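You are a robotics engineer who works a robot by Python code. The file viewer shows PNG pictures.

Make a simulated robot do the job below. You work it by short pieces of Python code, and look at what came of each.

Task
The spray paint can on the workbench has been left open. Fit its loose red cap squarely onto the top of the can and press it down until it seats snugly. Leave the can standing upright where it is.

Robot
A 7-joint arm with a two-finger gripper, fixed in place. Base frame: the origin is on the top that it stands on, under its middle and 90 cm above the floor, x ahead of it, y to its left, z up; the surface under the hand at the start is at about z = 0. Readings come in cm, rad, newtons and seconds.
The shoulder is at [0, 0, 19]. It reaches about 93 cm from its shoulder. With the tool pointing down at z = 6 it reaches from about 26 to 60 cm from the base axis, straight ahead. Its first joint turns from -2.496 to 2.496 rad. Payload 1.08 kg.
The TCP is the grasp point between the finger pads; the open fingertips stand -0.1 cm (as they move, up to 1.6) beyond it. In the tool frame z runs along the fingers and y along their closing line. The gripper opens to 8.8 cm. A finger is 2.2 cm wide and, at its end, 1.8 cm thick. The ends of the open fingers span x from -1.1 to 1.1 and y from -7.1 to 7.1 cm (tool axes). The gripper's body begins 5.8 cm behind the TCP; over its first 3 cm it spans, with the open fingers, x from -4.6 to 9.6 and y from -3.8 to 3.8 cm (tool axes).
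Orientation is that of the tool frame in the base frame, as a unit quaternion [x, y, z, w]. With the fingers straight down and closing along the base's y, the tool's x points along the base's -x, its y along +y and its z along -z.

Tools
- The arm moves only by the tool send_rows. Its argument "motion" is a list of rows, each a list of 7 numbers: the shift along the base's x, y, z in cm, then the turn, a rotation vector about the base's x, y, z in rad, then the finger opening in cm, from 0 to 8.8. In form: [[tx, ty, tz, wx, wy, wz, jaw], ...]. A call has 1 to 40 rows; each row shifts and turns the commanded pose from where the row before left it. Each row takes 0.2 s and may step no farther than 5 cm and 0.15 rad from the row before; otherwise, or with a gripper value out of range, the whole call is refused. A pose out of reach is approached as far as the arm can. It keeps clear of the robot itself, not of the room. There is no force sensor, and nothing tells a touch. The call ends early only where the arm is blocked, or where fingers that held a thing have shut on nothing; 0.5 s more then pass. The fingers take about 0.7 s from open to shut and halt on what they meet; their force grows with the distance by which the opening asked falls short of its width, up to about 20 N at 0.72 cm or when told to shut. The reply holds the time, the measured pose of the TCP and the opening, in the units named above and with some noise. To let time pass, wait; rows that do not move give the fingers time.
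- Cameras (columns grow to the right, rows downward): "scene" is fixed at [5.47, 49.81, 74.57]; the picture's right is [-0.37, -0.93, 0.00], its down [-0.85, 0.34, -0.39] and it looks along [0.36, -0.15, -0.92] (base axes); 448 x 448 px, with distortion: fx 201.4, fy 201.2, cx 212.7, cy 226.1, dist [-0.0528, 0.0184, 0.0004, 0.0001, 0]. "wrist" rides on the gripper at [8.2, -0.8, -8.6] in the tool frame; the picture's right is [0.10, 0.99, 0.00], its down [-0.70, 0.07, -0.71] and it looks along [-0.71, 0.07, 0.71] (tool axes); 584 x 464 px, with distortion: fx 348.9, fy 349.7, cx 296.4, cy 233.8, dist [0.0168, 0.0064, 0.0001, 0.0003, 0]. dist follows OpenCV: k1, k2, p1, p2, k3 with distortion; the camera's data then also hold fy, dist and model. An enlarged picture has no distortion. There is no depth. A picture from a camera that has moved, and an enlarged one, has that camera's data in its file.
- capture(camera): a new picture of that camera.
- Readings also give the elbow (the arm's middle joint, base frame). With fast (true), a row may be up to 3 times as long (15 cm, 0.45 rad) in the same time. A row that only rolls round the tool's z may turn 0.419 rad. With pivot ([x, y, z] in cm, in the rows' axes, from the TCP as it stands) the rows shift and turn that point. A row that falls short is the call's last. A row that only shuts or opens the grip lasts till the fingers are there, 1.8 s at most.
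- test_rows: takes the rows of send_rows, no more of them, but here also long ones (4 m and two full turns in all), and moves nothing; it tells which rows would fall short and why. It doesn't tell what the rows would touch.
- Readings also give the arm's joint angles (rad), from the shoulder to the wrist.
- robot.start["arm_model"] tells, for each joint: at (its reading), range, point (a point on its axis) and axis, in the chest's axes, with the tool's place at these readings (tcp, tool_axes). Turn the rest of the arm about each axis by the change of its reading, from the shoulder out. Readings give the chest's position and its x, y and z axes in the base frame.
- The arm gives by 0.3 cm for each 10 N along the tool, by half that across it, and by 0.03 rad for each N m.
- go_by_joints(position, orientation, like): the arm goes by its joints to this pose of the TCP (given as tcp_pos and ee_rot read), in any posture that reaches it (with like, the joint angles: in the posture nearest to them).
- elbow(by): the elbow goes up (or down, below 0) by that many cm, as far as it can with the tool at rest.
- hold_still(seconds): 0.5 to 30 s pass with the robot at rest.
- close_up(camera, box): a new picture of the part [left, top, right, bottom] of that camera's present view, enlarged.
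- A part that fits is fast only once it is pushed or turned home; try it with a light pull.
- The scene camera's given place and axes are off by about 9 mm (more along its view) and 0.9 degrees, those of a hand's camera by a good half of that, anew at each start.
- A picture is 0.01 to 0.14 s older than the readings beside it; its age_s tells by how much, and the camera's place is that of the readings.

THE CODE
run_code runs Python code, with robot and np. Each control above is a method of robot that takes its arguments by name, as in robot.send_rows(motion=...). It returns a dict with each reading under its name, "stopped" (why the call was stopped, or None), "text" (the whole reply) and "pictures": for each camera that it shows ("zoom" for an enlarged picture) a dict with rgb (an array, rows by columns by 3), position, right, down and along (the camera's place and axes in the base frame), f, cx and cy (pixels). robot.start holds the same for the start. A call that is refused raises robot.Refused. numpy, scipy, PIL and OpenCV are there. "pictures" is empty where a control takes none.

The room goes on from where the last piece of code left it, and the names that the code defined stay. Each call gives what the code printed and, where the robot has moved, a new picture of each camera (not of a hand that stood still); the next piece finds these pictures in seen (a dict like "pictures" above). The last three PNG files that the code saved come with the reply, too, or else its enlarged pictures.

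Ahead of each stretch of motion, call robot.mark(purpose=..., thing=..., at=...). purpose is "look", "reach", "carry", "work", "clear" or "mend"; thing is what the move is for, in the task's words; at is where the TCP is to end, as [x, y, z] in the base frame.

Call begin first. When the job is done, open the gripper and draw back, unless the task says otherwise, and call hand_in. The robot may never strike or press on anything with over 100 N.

Request:
begin()

```text
The code runs in /workdir/runs/start0.
t: 0.0
tcp_pos: [22.61, 36.83, 33.98]
ee_rot: [0.001, 1.0, 0.0, 0.0]
gripper_width: 8.79
joint angles: [-1.014, 0.162, -0.007, 0.298, 0.012, 0.487, 1.019]
elbow: [13.11, 21.31, 60.85]
chest position: [0.04, 0.0, 27.41]
chest axes: [[1.0, 0.0, 0.0], [0.0, 1.0, 0.0], [0.0, 0.0, 1.0]]
at 0 s; pictures: scene, wrist
```

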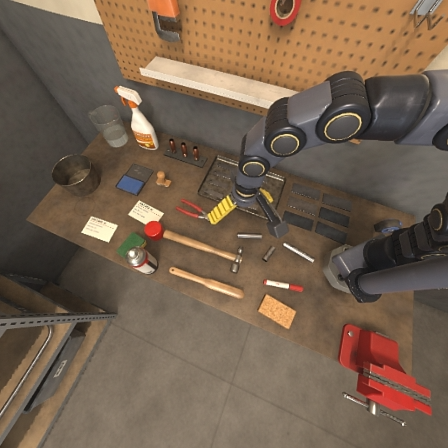

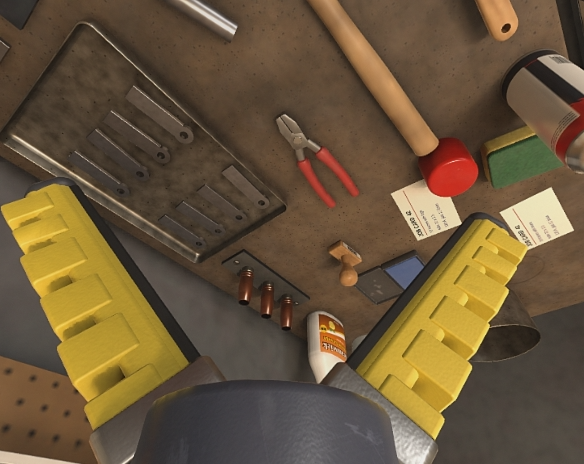

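```python
from PIL import Image
import cv2
s=robot.start
print({k:v for k,v in s.items() if k not in('pictures',)})
for k,p in s['pictures'].items():
    print(k,{a:b for a,b in p.items() if a!='rgb'})
z1=robot.close_up(camera='scene',box=[105,205,185,285])
print({a:b for a,b in z1['pictures']['zoom'].items() if a!='rgb'})
z2=robot.close_up(camera='wrist',box=[400,30,584,214])
print({a:b for a,b in z2['pictures']['zoom'].items() if a!='rgb'})
z3=robot.close_up(camera='scene',box=[20,70,320,370])
```

```text
{'stopped': None, 'text': 't: 0.0\ntcp_pos: [22.61, 36.83, 33.98]\nee_rot: [0.001, 1.0, 0.0, 0.0]\ngripper_width: 8.79\njoint angles: [-1.014, 0.162, -0.007, 0.298, 0.012, 0.487, 1.019]\nelbow: [13.11, 21.31, 60.85]\nchest position: [0.04, 0.0, 27.41]\nchest axes: [[1.0, 0.0, 0.0], [0.0, 1.0, 0.0], [0.0, 0.0, 1.0]]', 't': 0.0, 'tcp_pos': [22.61, 36.83, 33.98], 'ee_rot': [0.001, 1.0, 0.0, 0.0], 'gripper_width': 8.79, 'joint angles': [-1.014, 0.162, -0.007, 0.298, 0.012, 0.487, 1.019], 'elbow': [13.11, 21.31, 60.85], 'chest position': [0.04, 0.0, 27.41], 'chest axes': [[1.0, 0.0, 0.0], [0.0, 1.0, 0.0], [0.0, 0.0, 1.0]], 'arm_model': {'at': [-1.01439, 0.16214, -0.00646, 0.2988, 0.01169, 0.48677, 1.0191], 'range': [[-2.46091, 2.46091], [-0.41888, 0.64577], [-0.62832, 0.62832], [-0.29671, 0.64577], [-2.86234, 2.86234], [-0.68068, 0.68068], [-3.00197, 3.00197]], 'point': [[0.0, 0.0, -8.5], [1.42, 2.29, 10.85], [4.16, 6.76, 20.76], [12.95, 21.36, 33.35], [15.87, 26.11, 32.73], [22.47, 36.83, 24.03], [22.47, 36.82, 18.03]], 'axis': [[0.0, 0.0, -1.0], [-2.5475, 1.5844, 0.0], [0.9337, 1.5013, -0.935], [-3.4092, 2.0918, -0.0458], [0.5209, 0.8465, -0.1105], [-2.555, 1.5722, 0.0003], [-0.0003, -0.0003, -1.0]], 'slides': [False, False, False, False, False, False, False], 'tcp': [22.46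, 36.82, 6.54], 'tool_axes': [[-1.0, 0.0, 0.0003], [0.0, 1.0, -0.0003], [-0.0003, -0.0003, -1.0]]}}
scene {'position': array([ 5.47, 49.81, 74.57]), 'right': array([-0.3719, -0.9283,  0.    ]), 'down': array([-0.8536,  0.342 , -0.3929]), 'along': array([ 0.3647, -0.1461, -0.9196]), 'f': 201.4, 'cx': 212.7, 'cy': 226.1, 'fy': 201.2, 'dist': array([-0.0528,  0.0184,  0.0004,  0.0001,  0.    ]), 'model': 'radial', 'age_s': 0.091}
wrist {'position': array([14.36, 35.98, 42.74]), 'right': array([-1.027e-01,  9.947e-01, -3.000e-04]), 'down': array([0.7009, 0.0725, 0.7095]), 'along': array([ 0.7058,  0.0726, -0.7047]), 'f': 348.9, 'cx': 296.4, 'cy': 233.8, 'fy': 349.7, 'dist': array([0.0168, 0.0064, 0.0001, 0.0003, 0.    ]), 'model': 'radial', 'age_s': 0.03}
{'position': array([ 5.47, 49.81, 74.57]), 'right': array([-0.3719, -0.9283,  0.    ]), 'down': array([-0.8536,  0.342 , -0.3929]), 'along': array([ 0.3647, -0.1461, -0.9196]), 'f': 1102.2, 'cx': 600.0, 'cy': 118.6, 'age_s': 0.091}
{'position': array([14.36, 35.98, 42.74]), 'right': array([-1.027e-01,  9.947e-01, -3.000e-04]), 'down': array([0.7009, 0.0725, 0.7095]), 'along': array([ 0.7058,  0.0726, -0.7047]), 'f': 885.1, 'cx': -158.1, 'cy': 511.5, 'age_s': 0.03}
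at 0 s; pictures: 002_zoom.png, 003_zoom.png, 004_zoom.png
```

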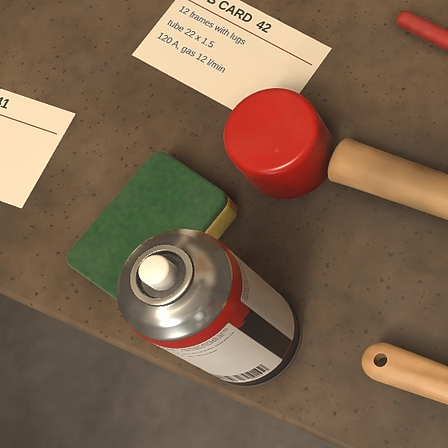

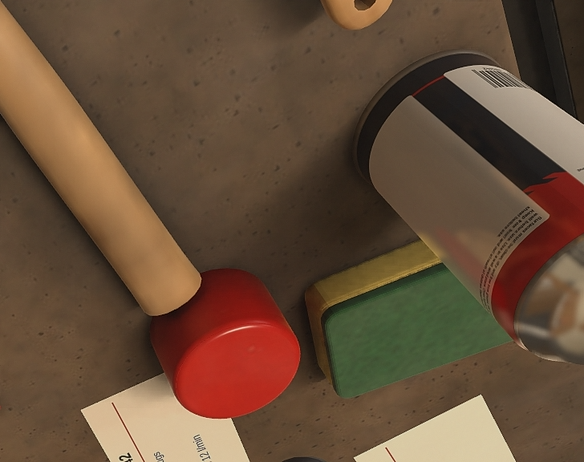

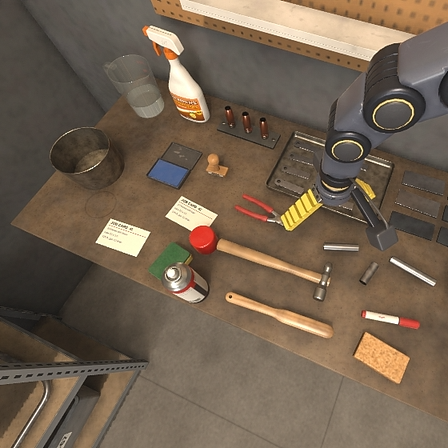

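```python
def ray(p,u,v):
    f=p['f'];fy=p.get('fy',f)
    if 'dist' in p:
        K=np.array([[f,0,p['cx']],[0,fy,p['cy']],[0,0,1]])
        x,y=cv2.undistortPoints(np.array([[[u,v]]],float),K,np.array(p['dist']))[0,0]
    else:
        x=(u-p['cx'])/f;y=(v-p['cy'])/fy
    d=np.array(p['right'])*x+np.array(p['down'])*y+np.array(p['along'])
    return np.array(p['position'],float),d/np.linalg.norm(d)
def onz(p,u,v,z):
    o,d=ray(p,u,v);return o+d*(z-o[2])/d[2]
def proj(p,P):
    P=np.atleast_2d(P)-np.array(p['position'])
    X=P@np.array(p['right']);Y=P@np.array(p['down']);Z=P@np.array(p['along'])
    x=X/Z;y=Y/Z
    if 'dist' in p:
        k1,k2,p1,p2,k3=p['dist'];r2=x*x+y*y
        c=1+k1*r2+k2*r2*r2+k3*r2**3
        x,y=x*c+2*p1*x*y+p2*(r2+2*x*x),y*c+p1*(r2+2*y*y)+2*p2*x*y
    return np.c_[p['f']*x+p['cx'],p.get('fy',p['f'])*y+p['cy']]
def tri(rs):
    A=np.zeros((3,3));b=np.zeros(3)
    for o,d in rs:
        M=np.eye(3)-np.outer(d,d);A+=M;b+=M@o
    P=np.linalg.solve(A,b)
    return P,[np.linalg.norm(np.cross(P-o,d)) for o,d in rs]
Z1=z1['pictures']['zoom'];Z2=z2['pictures']['zoom']
print('cap top',tri([ray(Z1,272,130),ray(Z2,236,372)]))
print('hole',tri([ray(Z1,381,360),ray(s['pictures']['wrist'],506,28)]))
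print('card corner',tri([ray(Z1,331,47),ray(Z2,81,410)]))
print('card corner2',tri([ray(Z1,75,114),ray(Z2,482,395)]))
print('sponge corner',tri([ray(Z1,160,153),ray(Z2,340,397)]))
for z in (12,14,16,18,20): print(z,onz(Z1,154,270,z))
a=robot.close_up(camera='scene',box=[120,238,164,282])['pictures']['zoom']
b=robot.close_up(camera='scene',box=[134,211,174,251])['pictures']['zoom']
c=robot.close_up(camera='wrist',box=[405,125,495,205])['pictures']['zoom']
Zcan,Zcap,Wcap=a,b,c
```

```text
cap top (array([41.05579209, 60.16034241,  3.53593868]), [np.float64(0.27568823285951366), np.float64(0.27568823285951644)])
hole (array([22.99090276, 57.78347867,  3.5277238 ]), [np.float64(0.24897749752684525), np.float64(0.24897749752684156)])
card corner (array([49.00009597, 54.96067653, -2.27816319]), [np.float64(0.368060557687089), np.float64(0.36806055768709633)])
card corner2 (array([41.37276831, 70.97491825,  8.1772131 ]), [np.float64(3.0662854918808087), np.float64(3.0662854918808256)])
sponge corner (array([43.48135062, 68.30841984,  1.40186053]), [np.float64(0.17610245150366924), np.float64(0.17610245150366835)])
12 [31.04479253 67.58091889 12.        ]
14 [30.22731475 67.01288568 14.        ]
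16 [29.40983696 66.44485248 16.        ]
18 [28.59235918 65.87681927 18.        ]
20 [27.77488139 65.30878606 20.        ]
at 0 s; pictures: 005_zoom.png, 006_zoom.png, 007_zoom.png
```

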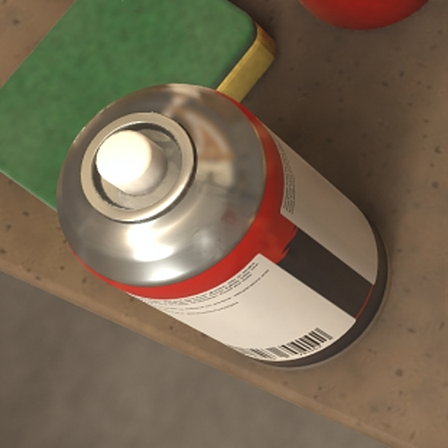

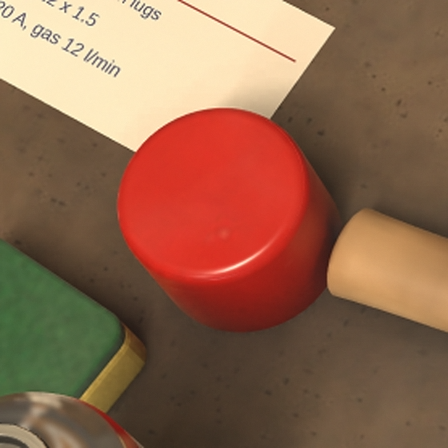

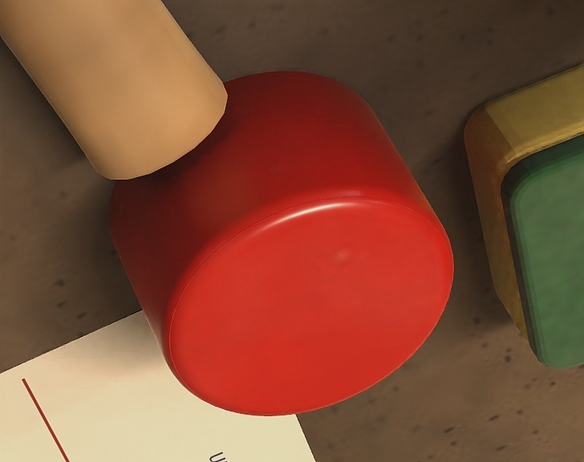

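```python
def mosaic(pics,x0,x1,y0,y1,res=0.05,z=0.0):
    xs=np.arange(x1,x0,-res);ys=np.arange(y1,y0,-res)
    X,Y=np.meshgrid(xs,ys,indexing='ij')
    P=np.c_[X.ravel(),Y.ravel(),np.full(X.size,z)]
    out=np.zeros(X.shape+(3,),np.uint8)
    for p in pics:
        uv=proj(p,P).reshape(X.shape+(2,)).astype(np.float32)
        fr=((P-p['position'])@p['along']>1).reshape(X.shape)
        h,w=p['rgb'].shape[:2]
        m=fr&(uv[...,0]>=0)&(uv[...,0]<=w-1)&(uv[...,1]>=0)&(uv[...,1]<=h-1)
        im=cv2.remap(np.ascontiguousarray(p['rgb']),uv[...,0],uv[...,1],cv2.INTER_LINEAR)
        out[m]=im[m]
    return out
SZ=[]
for u in range(40,340,70):
    for v in range(120,340,70):
        SZ.append(robot.close_up(camera='scene',box=[u,v,u+80,v+80])['pictures']['zoom'])
WZ=[]
for u in (0,190,380):
    for v in (0,150):
        WZ.append(robot.close_up(camera='wrist',box=[u,v,u+204,v+162])['pictures']['zoom'])
mS=mosaic(SZ,5,70,10,85,0.07);mW=mosaic(WZ,5,70,10,85,0.07)
Image.fromarray(mS).save('mS.png');Image.fromarray(mW).save('mW.png')
```

```text
at 0 s; pictures: mS.png, mW.png
```

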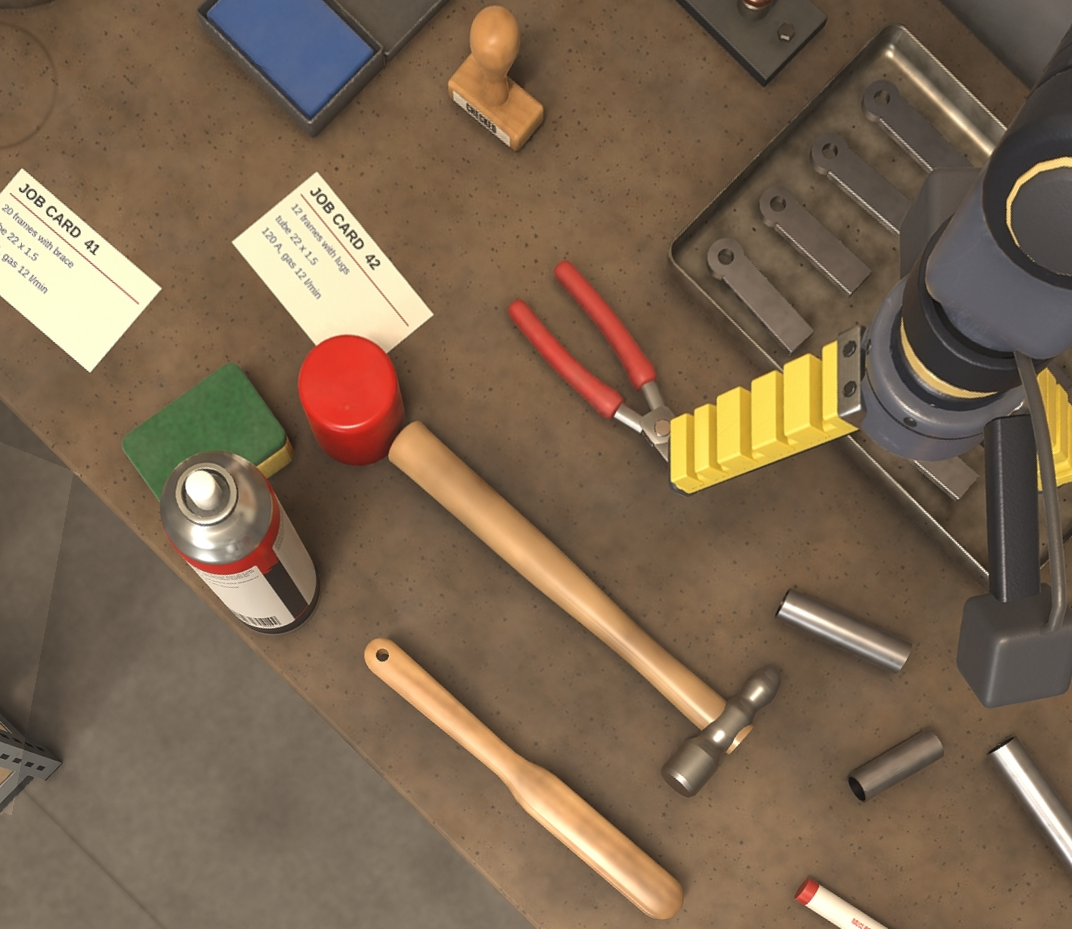

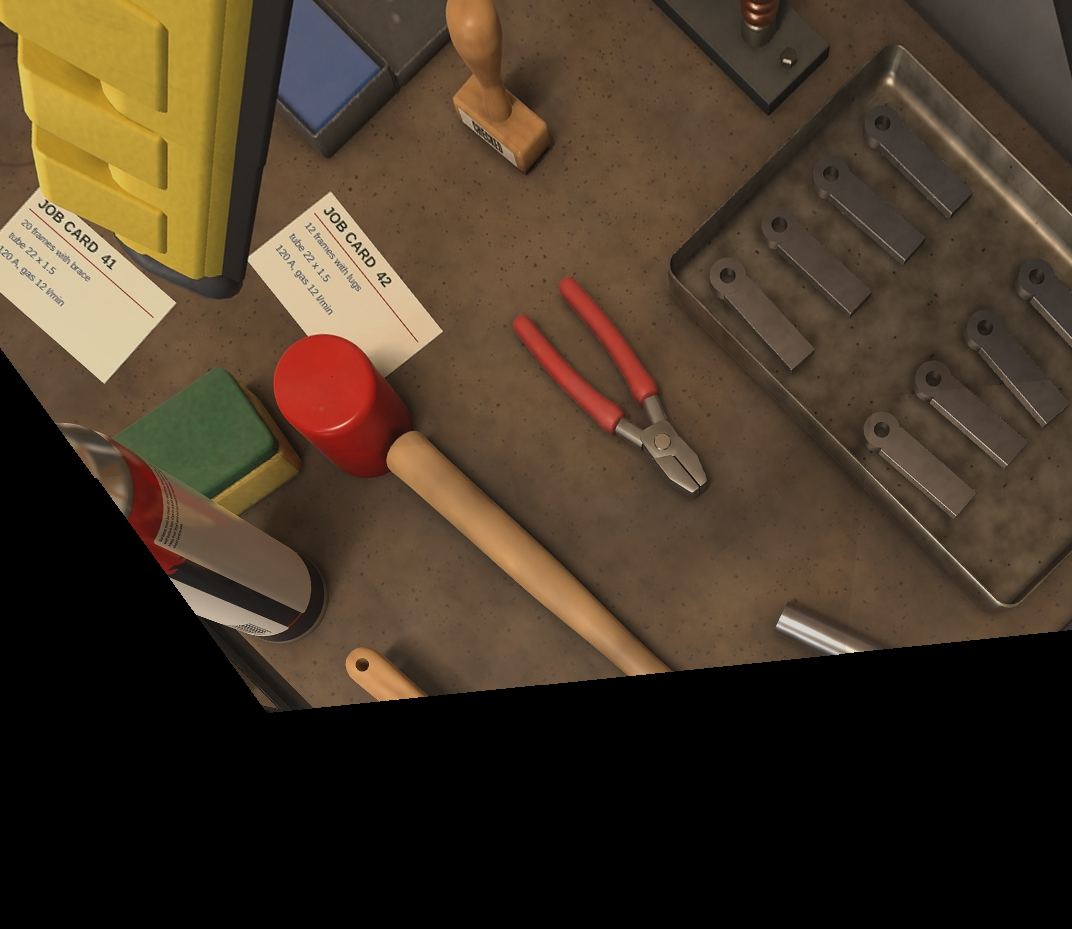

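```python
from scipy.spatial.transform import Rotation as R, Slerp
R0=R.from_quat([0,1,0,0])
def ori(az,tilt):
    # az: heading of the lean (deg), tilt from straight down (deg)
    return R.from_euler('z',az,degrees=True)*R.from_euler('y',-tilt,degrees=True)*R0
print(ori(56,40).as_matrix().round(2))
def row_to(p0,r0,p1,r1,jaw):
    return list(np.array(p1)-np.array(p0))+list((r1*r0.inv()).as_rotvec())+[jaw]
p0=np.array(s['tcp_pos']);r0=R.from_quat(s['ee_rot'])
for nm,P,az in (('cap',[39.8,59.5,3],56),('can',[28.5,65.5,17],66),('canhigh',[28.5,65.5,25],66)):
    for t in (0,20,30,40,50,60,75,90):
        o=robot.test_rows(motion=[row_to(p0,r0,P,ori(az,t),8.8)])
        print(nm,t,o['text'][:400])
```

```text
[[-0.43 -0.83  0.36]
 [-0.64  0.56  0.53]
 [-0.64  0.   -0.77]]
cap 0 would fall short: row 1 (row 1: the arm can't take that pose from this posture; short by 16.4 cm and 0.384 rad; no clear posture reaches the last pose from here)
cap 20 would fall short: row 1 (row 1: the arm can't take that pose from this posture; short by 7.1 cm and 0.175 rad; no clear posture reaches the last pose from here; it does with the tool turned by [0.209, -0.14, 0.0] rad about the base axes)
cap 30 would fall short: row 1 (row 1: joint 2 at its end (1 is at the shoulder); short by 2.3 cm and 0.052 rad; no clear posture reaches the last pose from here; it does with the tool turned by [0.244, 0.035, 0.087] rad about the base axes)
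cap 40 every row is in reach
cap 50 every row is in reach
cap 60 every row is in reach
cap 75 every row is in reach
cap 90 every row is in reach
can 0 would fall short: row 1 (row 1: joint 6 at its end (1 is at the shoulder); short by 14.9 cm and 0.506 rad; no clear posture reaches the last pose from here)
can 20 would fall short: row 1 (row 1: the arm can't take that pose from this posture; short by 6.3 cm and 0.227 rad; no clear posture reaches the last pose from here; it does with the tool turned by [0.244, -0.105, 0.0] rad about the base axes)
can 30 would fall short: row 1 (row 1: the arm can't take that pose from this posture; short by 0.8 cm and 0.017 rad; no clear posture reaches the last pose from here; it does with the tool turned by [0.227, 0.07, 0.087] rad about the base axes)
can 40 every row is in reach
can 50 every row is in reach
can 60 every row is in reach
can 75 every row is in reach
can 90 every row is in reach
canhigh 0 would fall short: row 1 (row 1: joint 6 at its end (1 is at the shoulder); short by 15.4 cm and 0.576 rad; no clear posture reaches the last pose from here)
canhigh 20 would fall short: row 1 (row 1: the arm can't take that pose from this posture; short by 8.2 cm and 0.314 rad; no clear posture reaches the last pose from here; it does with the tool turned by [0.244, -0.105, 0.0] rad about the base axes)
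canhigh 30 would fall short: row 1 (row 1: the arm can't take that pose from this posture; short by 2.7 cm and 0.105 rad; no clear posture reaches the last pose from here; it does with the tool turned by [0.227, 0.07, 0.087] rad about the base axes)
canhigh 40 every row is in reach
canhigh 50 every row is in reach
canhigh 60 every row is in reach
canhigh 75 every row is in reach
canhigh 90 every row is in reach
at 0 s; pictures: scene, wrist
```

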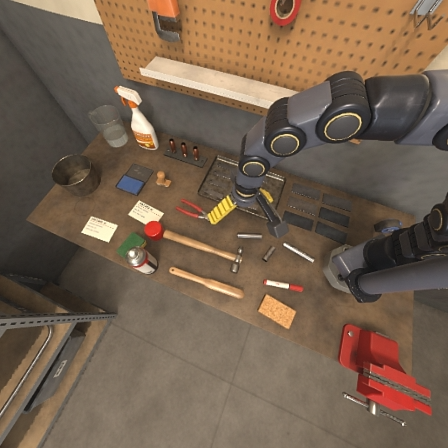

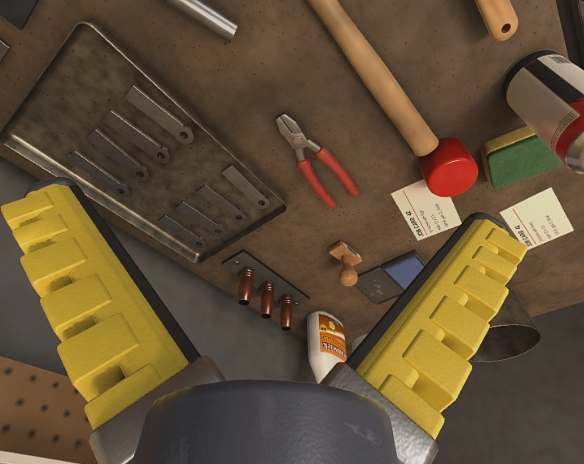

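```python
W0=s['pictures']['wrist']
def tool_pt(p,u,v,xplane,pos,rot):
    o,d=ray(p,u,v);o=rot.inv().apply(o-pos);d=rot.inv().apply(d)
    return o+d*(xplane-o[0])/d[0]
for uv in [(72,180),(135,270),(200,358),(25,190),(2,207),(470,215),(410,288),(347,362),(500,220),(527,248)]:
    print(uv,tool_pt(W0,*uv,1.1,p0,r0).round(2),tool_pt(W0,*uv,-1.1,p0,r0).round(2))
FL=R.from_euler('z',180,degrees=True)
def orf(az,t): return ori(az,t)*FL
def path(p0,r0,p1,r1,n,jaw):
    sl=Slerp([0,1],R.concatenate([r0,r1]));rows=[]
    for i in range(n):
        rows.append(row_to(p0+(np.array(p1)-p0)*i/n,sl(i/n),p0+(np.array(p1)-p0)*(i+1)/n,sl((i+1)/n),jaw))
    return rows
for nm,P,azs in (('cap',[39.8,59.5,3],(46,56,66,76)),('can',[28.5,65.5,17],(56,66,76,86))):
  for az in azs:
    for t in (40,50,65,80):
        o=robot.test_rows(motion=path(p0,r0,P,orf(az,t),4,8.8))
        print(nm,az,t,o['text'][:300])
robot.close_up(camera='wrist',box=[0,160,300,464]);robot.close_up(camera='wrist',box=[284,160,584,464]);robot.close_up(camera='scene',box=[195,150,295,250]);
```

```text
(72, 180) [ 1.1  -7.01 -0.03] [-1.1  -8.9   2.66]
(135, 270) [ 1.1  -4.13 -3.3 ] [-1.1  -5.13 -1.62]
(200, 358) [ 1.1  -2.13 -5.46] [-1.1  -2.52 -4.44]
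(25, 190) [ 1.1  -8.02 -0.66] [ -1.1  -10.22   1.83]
(2, 207) [ 1.1  -8.2  -1.43] [ -1.1  -10.46   0.82]
(470, 215) [ 1.1   5.66 -0.14] [-1.1   7.66  2.51]
(410, 288) [ 1.1   2.88 -3.31] [-1.1   4.03 -1.63]
(347, 362) [ 1.1   0.98 -5.4 ] [-1.1   1.55 -4.36]
(500, 220) [ 1.1   6.63 -0.28] [-1.1   8.94  2.33]
(527, 248) [ 1.1   6.96 -1.49] [-1.1   9.37  0.74]
cap 46 40 would fall short: row 4 (row 4: joint 7 at its end (1 is at the shoulder); short by 2.4 cm and 0.14 rad; another posture of the arm reaches the last pose)
cap 46 50 every row is in reach
cap 46 65 would fall short: row 4 (row 4: the arm would meet the robot's body; short by 4.1 cm and 0.244 rad; another posture of the arm reaches the last pose)
cap 46 80 would fall short: row 4 (row 4: the arm would meet the robot's body; short by 4.9 cm and 0.297 rad; another posture of the arm reaches the last pose)
cap 56 40 every row is in reach
cap 56 50 every row is in reach
cap 56 65 every row is in reach
cap 56 80 would fall short: row 4 (row 4: joint 5 at its end (1 is at the shoulder); short by 1.1 cm and 0.052 rad; another posture of the arm reaches the last pose)
cap 66 40 every row is in reach
cap 66 50 every row is in reach
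cap 66 65 every row is in reach
cap 66 80 every row is in reach
cap 76 40 every row is in reach
cap 76 50 every row is in reach
cap 76 65 every row is in reach
cap 76 80 every row is in reach
can 56 40 would fall short: row 4 (row 4: the arm would meet the robot's body; short by 4.2 cm and 0.279 rad; another posture of the arm reaches the last pose)
can 56 50 would fall short: row 4 (row 4: joint 7 at its end (1 is at the shoulder); short by 4.6 cm and 0.297 rad; another posture of the arm reaches the last pose)
can 56 65 every row is in reach
can 56 80 would fall short: row 4 (row 4: the arm would meet the robot's body; short by 5.6 cm and 0.401 rad; another posture of the arm reaches the last pose)
can 66 40 would fall short: row 4 (row 4: the arm would meet the robot's body; short by 0.4 cm and 0.017 rad; another posture of the arm reaches the last pose)
can 66 50 every row is in reach
can 66 65 every row is in reach
can 66 80 would fall short: row 4 (row 4: the arm would meet the robot's body; short by 1.2 cm and 0.087 rad; another posture of the arm reaches the last pose)
can 76 40 every row is in reach
can 76 50 every row is in reach
can 76 65 every row is in reach
can 76 80 every row is in reach
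can 86 40 every row is in reach
can 86 50 every row is in reach
can 86 65 every row is in reach
can 86 80 every row is in reach
at 0 s; pictures: scene, wrist, 091_zoom.png, 092_zoom.png, 093_zoom.png
```

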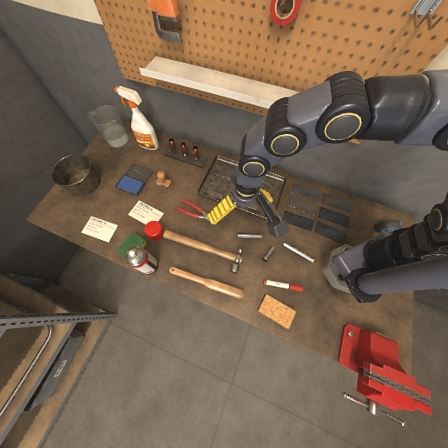

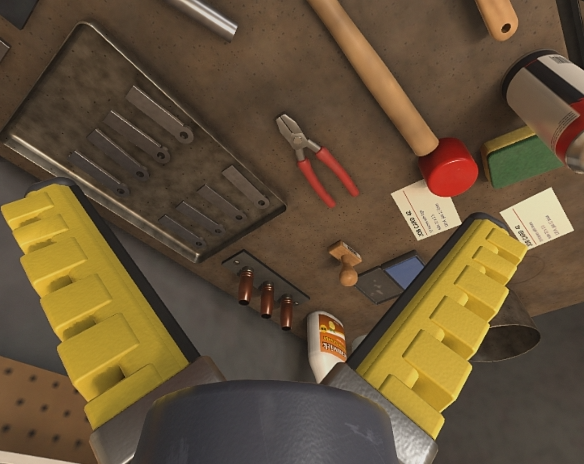

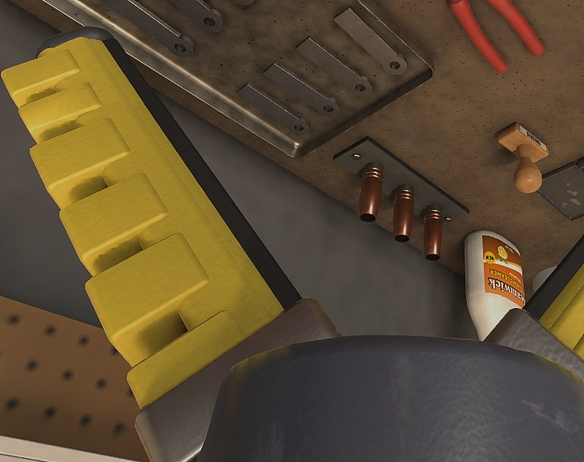

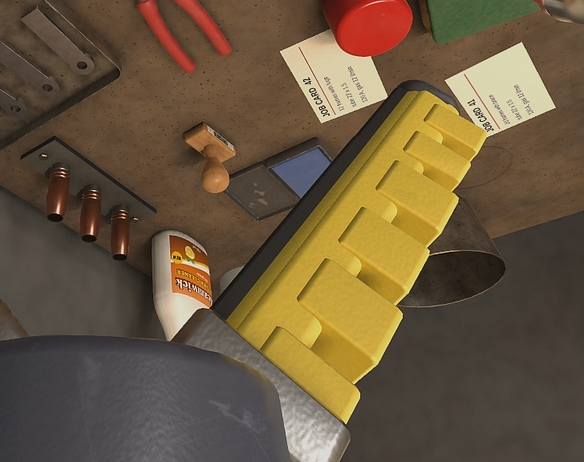

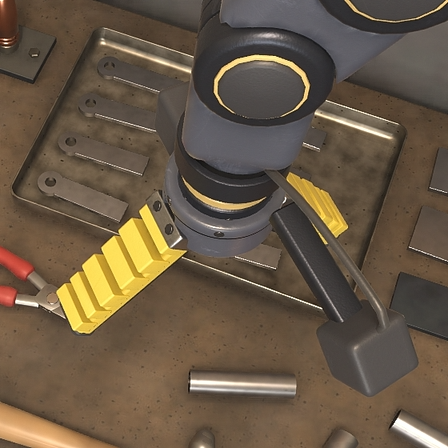

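```python
def hp(im):
    g=cv2.cvtColor(im,cv2.COLOR_RGB2GRAY).astype(np.float32)+5
    g=np.log(g);return cv2.GaussianBlur(g,(0,0),1.0)-cv2.GaussianBlur(g,(0,0),6)
def benchmask(im):
    f=cv2.GaussianBlur(im,(0,0),2).astype(np.float32)+1
    rg=f[...,0]/f[...,1];gb=f[...,1]/f[...,2]
    return (rg>1.15)&(rg<1.5)&(gb>1.2)&(gb<1.65)&(f[...,0]<160)&(f[...,0]>45)
def match(mA,mB,x1,y1,res,w=28,sr=36,step=40,thr=0.55):
    a,b=hp(mA),hp(mB);ka,kb=benchmask(mA),benchmask(mB);out=[]
    H,Wd=a.shape
    for i in range(w+sr,H-w-sr,step):
        for j in range(w+sr,Wd-w-sr,step):
            if ka[i-w-4:i+w+4,j-w-4:j+w+4].mean()<0.998: continue
            r=cv2.matchTemplate(b[i-w-sr:i+w+sr,j-w-sr:j+w+sr],a[i-w:i+w,j-w:j+w],cv2.TM_CCOEFF_NORMED)
            k=np.unravel_index(r.argmax(),r.shape)
            if r.max()<thr or min(k)==0 or max(k)==2*sr: continue
            q=lambda m,c,p:(m-p)/(2*(m-2*c+p))
            di=k[0]-sr+q(r[k[0]-1,k[1]],r[k],r[k[0]+1,k[1]]);dj=k[1]-sr+q(r[k[0],k[1]-1],r[k],r[k[0],k[1]+1])
            ii,jj=int(i+di),int(j+dj)
            if kb[ii-w:ii+w,jj-w:jj+w].mean()<0.99: continue
            out.append([x1-i*res,y1-j*res,x1-(i+di)*res,y1-(j+dj)*res,r.max()])
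    return np.array(out)
mS=mosaic(SZ,5,85,0,95,0.07);mW=mosaic(WZ,5,85,0,95,0.07)
M0=match(mW,mS,85,95,0.07,w=22,step=30)
print(len(M0));print(np.c_[M0[:,:2],M0[:,2:4]-M0[:,:2],M0[:,4]].round(2)[::3])
```

```text
168
[[ 7.884e+01  4.684e+01  2.470e+00  9.200e-01  6.500e-01]
 [ 7.674e+01  5.104e+01  2.380e+00  1.020e+00  8.800e-01]
 [ 7.464e+01  5.104e+01  2.290e+00  1.000e+00  9.100e-01]
 [ 7.254e+01  4.894e+01  2.240e+00  9.200e-01  9.100e-01]
 [ 7.044e+01  8.884e+01  1.620e+00  1.900e+00  6.000e-01]
 [ 7.044e+01  2.584e+01  2.430e+00  2.300e-01  8.700e-01]
 [ 6.834e+01  4.684e+01  2.080e+00  7.900e-01  8.000e-01]
 [ 6.624e+01  9.094e+01  1.380e+00  1.820e+00  9.100e-01]
 [ 6.624e+01  4.474e+01  2.000e+00  7.100e-01  9.100e-01]
 [ 6.414e+01  9.094e+01  1.320e+00  1.780e+00  8.800e-01]
 [ 6.414e+01  4.474e+01  1.940e+00  6.800e-01  9.100e-01]
 [ 6.414e+01  3.844e+01  2.010e+00  5.300e-01  8.800e-01]
 [ 6.204e+01  8.674e+01  1.310e+00  1.650e+00  9.300e-01]
 [ 6.204e+01  4.264e+01  1.880e+00  6.200e-01  9.100e-01]
 [ 6.204e+01  3.634e+01  1.970e+00  4.500e-01  9.100e-01]
 [ 5.994e+01  8.674e+01  1.190e+00  1.560e+00  9.600e-01]
 [ 5.994e+01  4.474e+01  1.740e+00  5.800e-01  7.600e-01]
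 [ 5.994e+01  3.844e+01  1.820e+00  4.700e-01  9.400e-01]
 [ 5.784e+01  8.884e+01  1.120e+00  1.570e+00  9.200e-01]
 [ 5.784e+01  5.734e+01  1.480e+00  9.100e-01  9.300e-01]
 [ 5.784e+01  4.474e+01  1.690e+00  6.200e-01  8.900e-01]
 [ 5.784e+01  3.844e+01  1.770e+00  4.500e-01  9.200e-01]
 [ 5.574e+01  8.674e+01  1.060e+00  1.450e+00  9.400e-01]
 [ 5.574e+01  5.314e+01  1.490e+00  7.900e-01  9.100e-01]
 [ 5.574e+01  4.684e+01  1.560e+00  6.400e-01  9.200e-01]
 [ 5.574e+01  4.054e+01  1.650e+00  4.800e-01  9.200e-01]
 [ 5.364e+01  5.314e+01  1.420e+00  7.700e-01  9.000e-01]
 [ 5.364e+01  4.684e+01  1.490e+00  6.300e-01  9.100e-01]
 [ 5.364e+01  4.054e+01  1.580e+00  4.700e-01  9.200e-01]
 [ 5.154e+01  4.894e+01  1.390e+00  6.400e-01  9.500e-01]
 [ 4.734e+01  6.784e+01  1.010e+00  9.200e-01  6.900e-01]
 [ 4.734e+01  3.634e+01  1.240e+00  2.300e-01  8.500e-01]
 [ 4.524e+01  3.424e+01  1.210e+00  1.200e-01  9.000e-01]
 [ 4.314e+01  3.634e+01  1.280e+00  2.700e-01  9.400e-01]
 [ 4.104e+01  5.314e+01  1.060e+00  5.600e-01  9.100e-01]
 [ 4.104e+01  6.940e+00  1.560e+00 -3.400e-01  9.800e-01]
 [ 3.894e+01  4.894e+01  1.020e+00  4.800e-01  8.600e-01]
 [ 3.684e+01  4.894e+01  1.050e+00  4.000e-01  7.900e-01]
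 [ 3.684e+01  4.264e+01  1.050e+00  3.300e-01  9.500e-01]
 [ 3.474e+01  4.474e+01  9.800e-01  3.400e-01  9.400e-01]
 [ 3.474e+01  2.794e+01  1.170e+00  3.000e-02  8.900e-01]
 [ 3.264e+01  5.734e+01  7.800e-01  5.000e-01  9.200e-01]
 [ 3.264e+01  4.054e+01  9.800e-01  2.500e-01  9.100e-01]
 [ 3.264e+01  3.424e+01  1.040e+00  1.300e-01  9.000e-01]
 [ 3.264e+01  2.794e+01  1.130e+00  3.000e-02  9.300e-01]
 [ 3.054e+01  5.944e+01  7.200e-01  5.000e-01  9.300e-01]
 [ 3.054e+01  4.264e+01  9.900e-01  6.000e-02  9.300e-01]
 [ 3.054e+01  3.634e+01  9.800e-01  1.500e-01  9.400e-01]
 [ 3.054e+01  3.004e+01  1.050e+00  4.000e-02  9.000e-01]
 [ 3.054e+01  2.374e+01  1.120e+00 -6.000e-02  7.900e-01]
 [ 2.844e+01  5.524e+01  7.300e-01  4.100e-01  9.400e-01]
 [ 2.844e+01  3.634e+01  9.300e-01  1.300e-01  9.500e-01]
 [ 2.844e+01  2.374e+01  1.080e+00 -7.000e-02  8.700e-01]
 [ 2.634e+01  5.524e+01  7.000e-01  3.700e-01  9.200e-01]
 [ 2.634e+01  4.894e+01  8.100e-01  2.400e-01  8.500e-01]
 [ 2.634e+01  3.424e+01  9.100e-01  8.000e-02  9.700e-01]]
at 0 s; pictures: none, as the robot has not moved
```

```python
from scipy.optimize import least_squares
np.set_printoptions(suppress=True,precision=3,linewidth=150)
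FLz=robot.close_up(camera='wrist',box=[0,160,300,464]);print({k:v for k,v in FLz.items() if k!='pictures'})
FLz=FLz['pictures']['zoom'];FRz=robot.close_up(camera='wrist',box=[284,160,584,464])['pictures']['zoom']
GZ=robot.close_up(camera='scene',box=[200,182,250,232])['pictures']['zoom']
def camR(p): 
    M=np.c_[p['right'],p['down'],p['along']];U,_,V=np.linalg.svd(M);return U@V
for p in (W0,FLz,FRz,WZ[0],WZ[3]):
    print(r0.inv().apply(p['position']-p0),(r0.inv().as_matrix()@camR(p)).T.ravel())
```

```text
{'stopped': None, 'text': '1.53 times; it has an f, cx and cy of its own', '1.53 times; it has an f, cx and cy of its own': ''}
[ 8.248 -0.866 -8.76 ] [ 0.105  0.995  0.    -0.701  0.074 -0.71  -0.706  0.074  0.705]
[ 8.248 -0.866 -8.76 ] [ 0.105  0.995  0.    -0.701  0.074 -0.71  -0.706  0.074  0.705]
[ 8.248 -0.866 -8.76 ] [ 0.105  0.995  0.    -0.701  0.074 -0.71  -0.706  0.074  0.705]
[ 8.248 -0.866 -8.76 ] [ 0.105  0.995  0.    -0.701  0.074 -0.71  -0.706  0.074  0.705]
[ 8.248 -0.866 -8.76 ] [ 0.105  0.995  0.    -0.701  0.074 -0.71  -0.706  0.074  0.705]
at 0 s; pictures: 095_zoom.png, 096_zoom.png, 097_zoom.png
```

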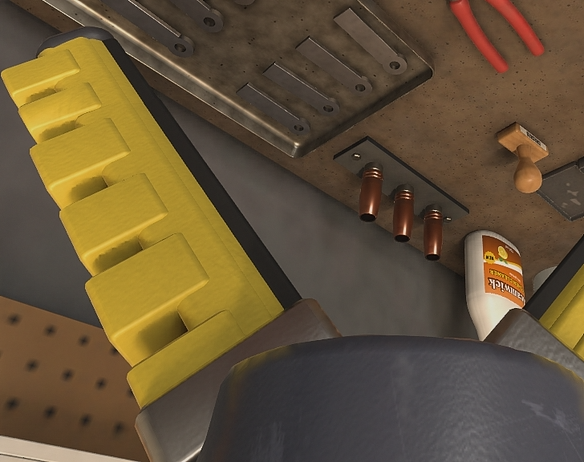

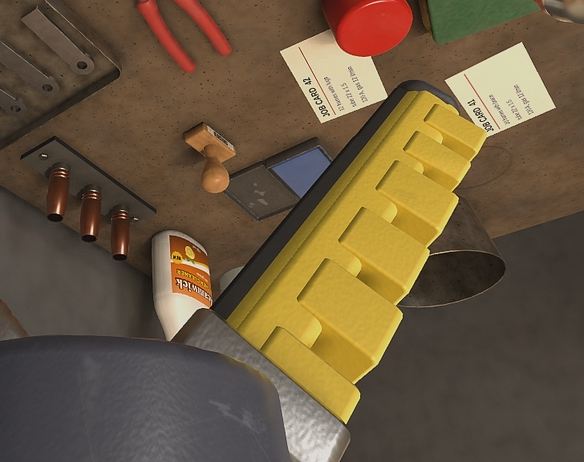

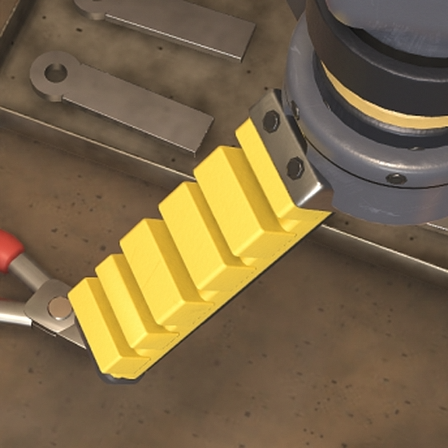

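```python
def cdir(p,u,v):
    o,d=ray(p,u,v);return camR(p).T@d
def cdirP(p,P):
    d=(np.atleast_2d(P)-p['position'])@np.c_[p['right'],p['down'],p['along']];return d/np.linalg.norm(d,axis=1)[:,None]
Lp=[(78,68),(102,105),(130,150),(168,213),(208,278),(1,73),(18,112),(30,150),(60,212),(86,284),(127,375),(284,309),(180,233),(140,173)]
Rp=[(424,118),(403,148),(375,186),(339,238),(297,291),(488,133),(472,168),(458,203),(429,253),(403,314),(361,390),(225,321),(326,259),(363,207)]
Ld=np.array([cdir(FLz,*q) for q in Lp]);Rd=np.array([cdir(FRz,*q) for q in Rp])
Rmount=r0.inv().as_matrix()@camR(W0);tmount=np.array([8.22,-0.82,-8.63])
S0=s['pictures']['scene']
views={'S':S0,'W0':W0}
def P3(a): return np.c_[a,np.zeros(len(a))]
Mg=M0[M0[:,4]>0.8]
pairs=[('W0','S',cdirP(W0,P3(Mg[:,:2])),cdirP(S0,P3(Mg[:,2:4])))]
def pose(x,name):
    p=views[name];Rn=camR(p)
    if name=='S': return p['position']+Rn@x[0:3],Rn@R.from_rotvec(x[3:6]).as_matrix()
    k=13+6*(list(views).index(name)-1)
    return p['position']+Rn@x[6:9]+x[k:k+3],R.from_rotvec(x[k+3:k+6]).as_matrix()@Rn@R.from_rotvec(x[9:12]).as_matrix()
def fingerpts(x):
    o=tmount+Rmount@x[6:9];Rm=Rmount@R.from_rotvec(x[9:12]).as_matrix();m=np.array([1,-1,1]);res=[];pts=[]
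    for l,r in zip(Ld,Rd):
        a=(Rm@l)*m;b=Rm@r;n=np.cross(a,b);res.append((o*m-o)@n/np.linalg.norm(n))
        # each on plane x = 1.1
        A=o*m+a*(1.1-o[0])/a[0];B=o+b*(1.1-o[0])/b[0];pts.append((A,B))
    return np.array(pts)
extra=[]
def resid(x):
    r=[x[0:3]/[0.5,0.5,0.9],x[3:6]/0.01,x[6:9]/[0.3,0.3,0.5],x[9:12]/0.006,[x[12]/0.05]]
    for i in range(len(views)-1):
        k=13+6*i;r+=[x[k:k+3]/0.06,x[k+3:k+6]/0.002]
    for a,b,da,db in pairs:
        oa,Ra=pose(x,a);ob,Rb=pose(x,b);A=da@Ra.T;B=db@Rb.T
        A=oa+A*((x[12]-oa[2])/A[:,2])[:,None];B=ob+B*((x[12]-ob[2])/B[:,2])[:,None]
        e=(A-B)[:,:2].ravel()/0.03
        r.append(np.sign(e)*np.sqrt(2*(np.sqrt(1+e*e)-1)))
    fp=fingerpts(x);r.append((fp[:,0,1:]-fp[:,1,1:]).ravel()/0.06)
    for f in extra: r.append(f(x))
    return np.concatenate(r)
def solve():
    global X,sol
    sol=least_squares(resid,np.zeros(13+6*(len(views)-1)),x_scale='jac');X=sol.x
    sd=np.sqrt(np.diag(np.linalg.inv(sol.jac.T@sol.jac)))
    print('cost',sol.cost,len(sol.fun));print(X[:13]);print(sd[:13]);print(X[13:].reshape(-1,6))
solve();print(fingerpts(X).reshape(-1,6))
def fix(p,name):
    o,Rr=pose(X,name);q=dict(p);q.update(position=o,right=Rr[:,0],down=Rr[:,1],along=Rr[:,2]);return q
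```

```text
cost 71.23752507217398 355
[-0.254  0.103  0.966 -0.004  0.     0.008  0.509  0.083  0.27  -0.01   0.002 -0.001  0.003]
[0.176 0.259 0.591 0.001 0.002 0.003 0.033 0.25  0.373 0.002 0.002 0.001 0.05 ]
[[-0.002 -0.003 -0.    -0.001 -0.001  0.   ]]
[[ 1.1    6.158 -1.3    1.1    6.134 -1.272]
 [ 1.1    5.383 -2.147  1.1    5.399 -2.108]
 [ 1.1    4.568 -3.06   1.1    4.562 -3.034]
 [ 1.1    3.603 -4.158  1.1    3.633 -4.101]
 [ 1.1    2.751 -5.116  1.1    2.765 -5.012]
 [ 1.1    7.301 -1.572  1.1    7.325 -1.552]
 [ 1.1    6.565 -2.435  1.1    6.569 -2.475]
 [ 1.1    5.99  -3.188  1.1    5.946 -3.279]
 [ 1.1    5.043 -4.244  1.1    5.03  -4.275]
 [ 1.1    4.226 -5.279  1.1    4.243 -5.277]
 [ 1.1    3.288 -6.352  1.1    3.317 -6.299]
 [ 1.1    1.682 -5.488  1.1    1.666 -5.494]
 [ 1.1    3.33  -4.47   1.1    3.328 -4.478]
 [ 1.1    4.251 -3.487  1.1    4.21  -3.486]]
at 0 s; pictures: none, as the robot has not moved
```

```python
from scipy.spatial import ConvexHull
def redcontour(p,seed,thr=2.3):
    f=cv2.GaussianBlur(p['rgb'],(0,0),0.8).astype(np.float32)+2
    m=((f[...,0]/f[...,1])>thr).astype(np.uint8)
    m=cv2.morphologyEx(m,cv2.MORPH_OPEN,np.ones((3,3)))
    n,l=cv2.connectedComponents(m);m=(l==l[int(seed[1]),int(seed[0])]).astype(np.uint8)
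    c=max(cv2.findContours(m,cv2.RETR_EXTERNAL,cv2.CHAIN_APPROX_NONE)[0],key=len)[:,0].astype(float)
    return c
th=np.linspace(0,2*np.pi,120,endpoint=False)
def circ(c,r,z): return np.c_[c[0]+r*np.cos(th),c[1]+r*np.sin(th),np.full(len(th),z)]
def capmodel(cx,cy,rb,rt,h,e=0.3,z0=0):
    P=[circ((cx,cy),rb,z0)]
    for a in np.linspace(0,np.pi/2,5): P.append(circ((cx,cy),rt-e+e*np.cos(a),z0+h-e+e*np.sin(a)))
    return np.vstack(P)
def sil(p,P,c):
    H=ConvexHull(proj(p,P));return (c@H.equations[:,:2].T+H.equations[:,2]).max(1)
def onhull(c,t=1.2):
    H=ConvexHull(c);return c[(c@H.equations[:,:2].T+H.equations[:,2]).max(1)>-t]
cS=onhull(redcontour(Zcap,(210,190)));cW=onhull(redcontour(Wcap,(310,310)))
fS,fW=fix(Zcap,'S'),fix(Wcap,'W0')
r=least_squares(lambda q:np.r_[sil(fS,capmodel(*q),cS)+.5,sil(fW,capmodel(*q),cW)+.5],[39.5,59.5,3.1,3.1,4.7],loss='soft_l1')
print(r.x,np.std(r.fun));capq=r.x
def draw(p,Ps,name,sc=2):
    im=cv2.resize(p['rgb'],None,fx=sc,fy=sc,interpolation=cv2.INTER_CUBIC)
    for P in Ps:
        for u,v in proj(p,P): cv2.circle(im,(int(round((u+.5)*sc-.5)),int(round((v+.5)*sc-.5))),1,(0,255,255),-1)
    Image.fromarray(im).save(name)
f1,f2=fix(Z1,'S'),fix(Z2,'W0')
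print('sponge far corner',tri([ray(f1,160,153),ray(f2,340,397)]))
print('sponge near corner',tri([ray(fS,124,333),ray(fW,512,180)]))
print('sponge near corner bottom',onz(fS,146,352,0),onz(fW,472,110,0))
print('handle end',tri([ray(fS,330,250),ray(fW,190,150)]))
# can
fC=fix(Zcan,'S')
rimS=np.array([(56,190),(62,155),(85,118),(125,92),(165,84),(205,89),(243,114),(264,150),(267,185),(258,222),(230,260),(190,282),(150,286),(110,274),(75,245),(60,215)],float)
ringS=np.array([(80,170),(90,138),(115,117),(143,111),(175,121),(195,150),(194,185),(170,214),(135,223),(100,209)],float)
botS=np.array([(388,262),(386,295),(370,328),(340,355),(300,367),(380,232)],float)
botW=np.array([(354,165),(358,130),(382,90),(420,63),(470,51),(500,56)],float)
sideS=np.array([(300,154),(340,191),(160,314),(220,346)],float)
sideW=np.array([(400,217),(440,261),(480,308),(540,86),(575,111)],float)
rimW=np.array([(515,325),(520,298),(540,268),(575,244),(525,347),(555,360)],float)
def canres(q):
    cx,cy,rb,r,h,r2,h2,rr=q;c=(cx,cy)
    body=np.vstack([circ(c,r,0.3),circ(c,r,h)])
    return np.r_[sil(fC,circ(c,rr,h),rimS),sil(fC,circ(c,r2,h2),ringS),sil(fC,circ(c,rb,0.05),botS),sil(f2,circ(c,rb,0.05),botW),sil(fC,body,sideS),sil(f2,body,sideW),sil(f2,circ(c,rr,h),rimW)]
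r=least_squares(canres,[28,65.5,3.3,3.3,15,1.6,17,3.2]);print(r.x,np.std(r.fun));canq=r.x
for z in (18,19,20,21): print(onz(fC,124,157,z))
cx,cy,rb,rr,h,r2,h2,r3=canq
draw(fC,[circ((cx,cy),rb,0),circ((cx,cy),r3,h),circ((cx,cy),r2,h2)],'a.png')
draw(fW,[circ(capq[:2],capq[2],0),circ(capq[:2],capq[3],capq[4]-.3)],'b.png')
```

```text
[40.433 60.013  3.164  3.178  5.134] 2.518670027426304
sponge far corner (array([42.672, 67.739,  3.123]), [np.float64(0.08581730634047303), np.float64(0.08581730634046655)])
sponge near corner (array([37.702, 64.367,  2.992]), [np.float64(0.11306083531527494), np.float64(0.11306083531528417)])
sponge near corner bottom [37.955 64.467  0.   ] [37.824 64.555  0.   ]
handle end (array([38.268, 57.192,  2.152]), [np.float64(0.06242599800544946), np.float64(0.06242599800545981)])
[28.751 65.906  3.21   3.321 14.61   1.706 16.476  3.156] 2.82959577453791
[28.576 65.809 18.   ]
[28.167 65.524 19.   ]
[27.758 65.238 20.   ]
[27.35  64.953 21.   ]
at 0 s; pictures: a.png, b.png
```

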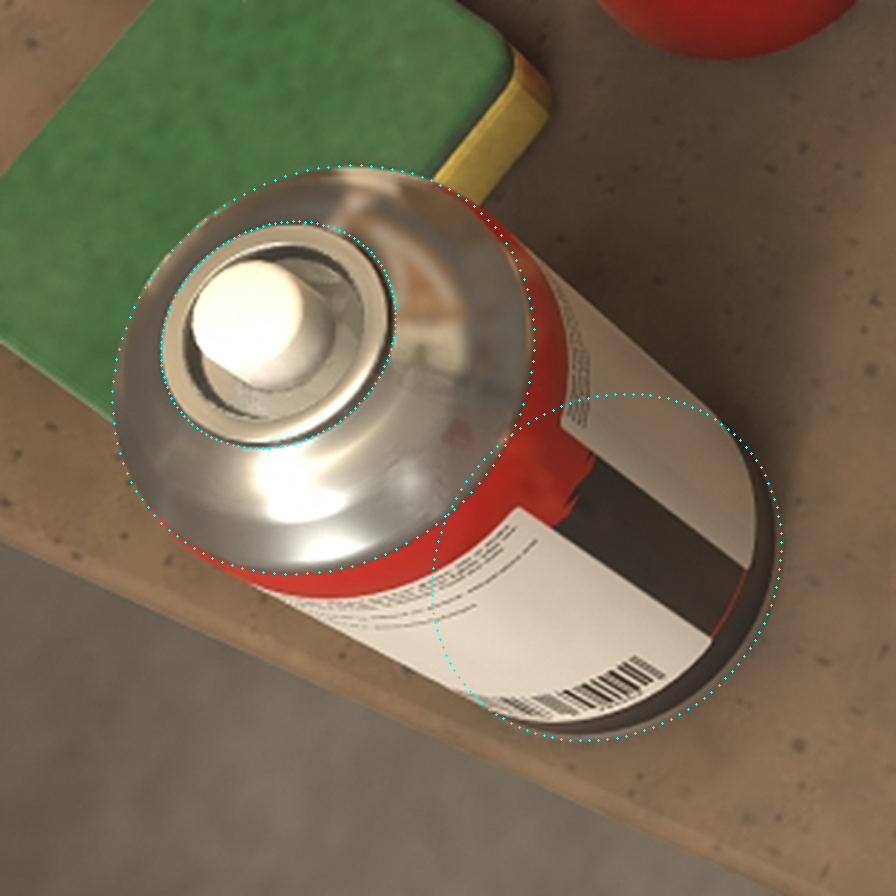

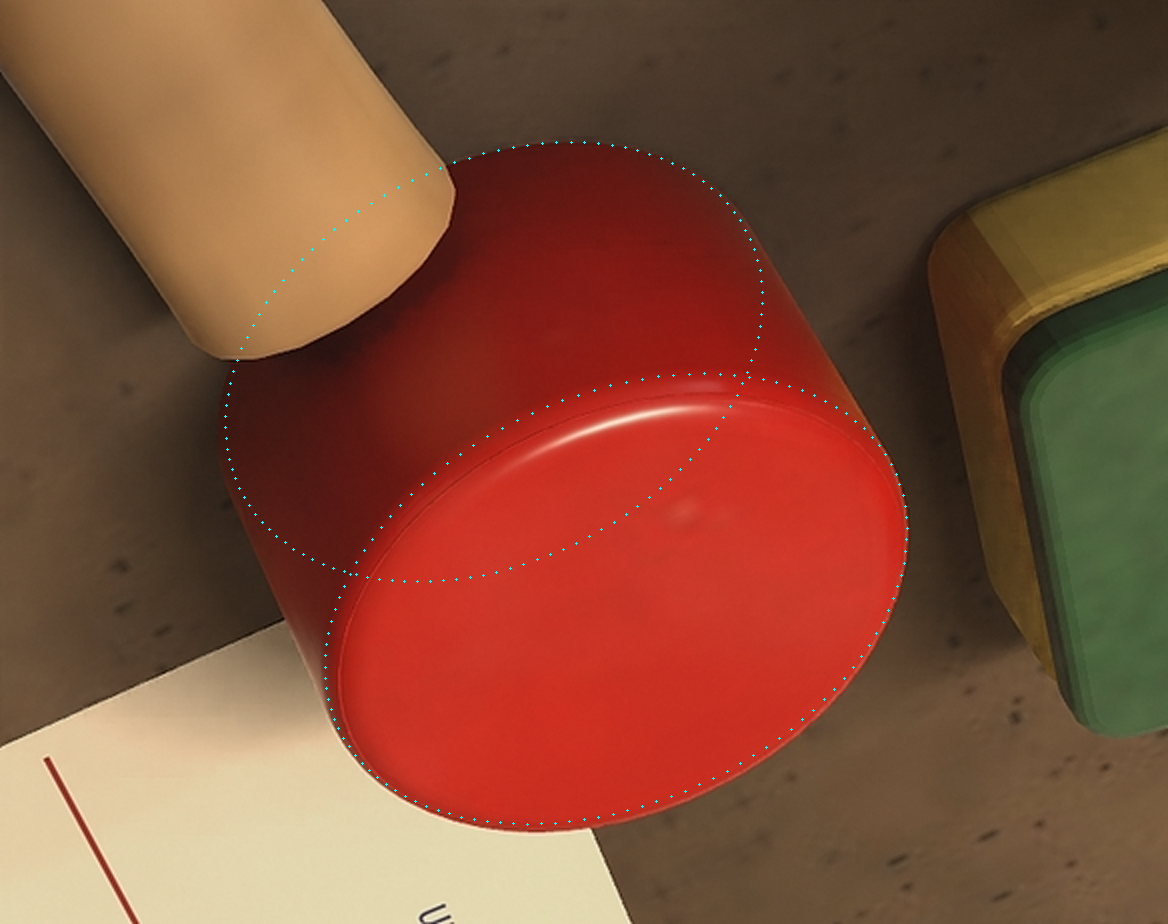

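```python
from scipy.interpolate import CubicSpline
cmd={'p':p0.copy(),'r':R0,'j':8.8}
def ease(t,a=0.25):
    t=np.asarray(t,float);v=1/(1-a)
    return np.where(t<a,v*t*t/(2*a),np.where(t>1-a,1-v*(1-t)**2/(2*a),v*(t-a/2)))
def plan(p1,r1=None,j=None,n=10,ctrl=()):
    from math import comb
    r1=cmd['r'] if r1 is None else r1;j=cmd['j'] if j is None else j
    C=np.array([cmd['p'],*ctrl,p1],float);d=len(C)-1
    u=np.clip(ease(np.arange(n+1)/n),0,1)
    P=sum(comb(d,k)*(u**k*(1-u)**(d-k))[:,None]*C[k] for k in range(d+1))
    Rs=Slerp([0,1],R.concatenate([cmd['r'],r1]))(u)
    rows=[[float(a) for a in row_to(P[i],Rs[i],P[i+1],Rs[i+1],j)] for i in range(n)]
    return rows,dict(p=np.array(p1,float),r=r1,j=j)
def go(pl):
    rows,new=pl
    t=robot.test_rows(motion=rows)['text']
    if 'every row' not in t: print('NOT SENT',t);return None
    o=robot.send_rows(motion=rows);cmd.update(new);print(o['text'],o['stopped'])
    print('cmd',cmd['p'],'rot err',(R.from_quat(o['ee_rot'])*cmd['r'].inv()).as_rotvec());return o
AZ,TI=66,55
rad=lambda az:np.array([np.cos(np.radians(az)),np.sin(np.radians(az)),0])
G=np.array([40.43,60.01,4.75])-1.1*rad(AZ)
pre=G-5*rad(AZ)+[0,0,7]
pl=plan(pre,orf(AZ,TI),8.0,n=20)
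print(np.abs(np.linalg.norm(np.array(pl[0])[:,3:6],axis=1)).max())
tail=path(pre,orf(AZ,TI),G,orf(AZ,TI),2,8)+path(G,orf(AZ,TI),G+[0,0,20],orf(AZ,TI),3,8)+path(G+[0,0,20],orf(AZ,TI),[28.5,64.8,25],orf(76,TI),3,8)+path(np.array([28.5,64.8,25]),orf(76,TI),[28.5,64.8,17],orf(76,TI),2,8)
t=robot.test_rows(motion=pl[0]+tail)['text'];print(t)
if 'every row' in t:
    robot.mark(purpose='reach',thing='red cap',at=[float(a) for a in G])
    o=go(pl)
```

```text
0.1422138214989443
every row is in reach
t: 5.8
tcp_pos: [37.88, 54.42, 11.7]
ee_rot: [0.745, 0.483, 0.386, -0.251]
gripper_width: 8.03
joint angles: [-1.321, 0.405, 0.367, 0.278, 1.888, 0.096, 0.726]
elbow: [22.95, 28.24, 37.16]
joints allow a turn about the tool's z of: [2.443, -0.349]
chest position: [0.04, 0.0, 27.41]
chest axes: [[1.0, 0.0, 0.0], [0.0, 1.0, 0.0], [0.0, 0.0, 1.0]] None
cmd [37.949 54.437 11.75 ] rot err [-0.002  0.002 -0.001]
at 6 s; pictures: scene, wrist
```

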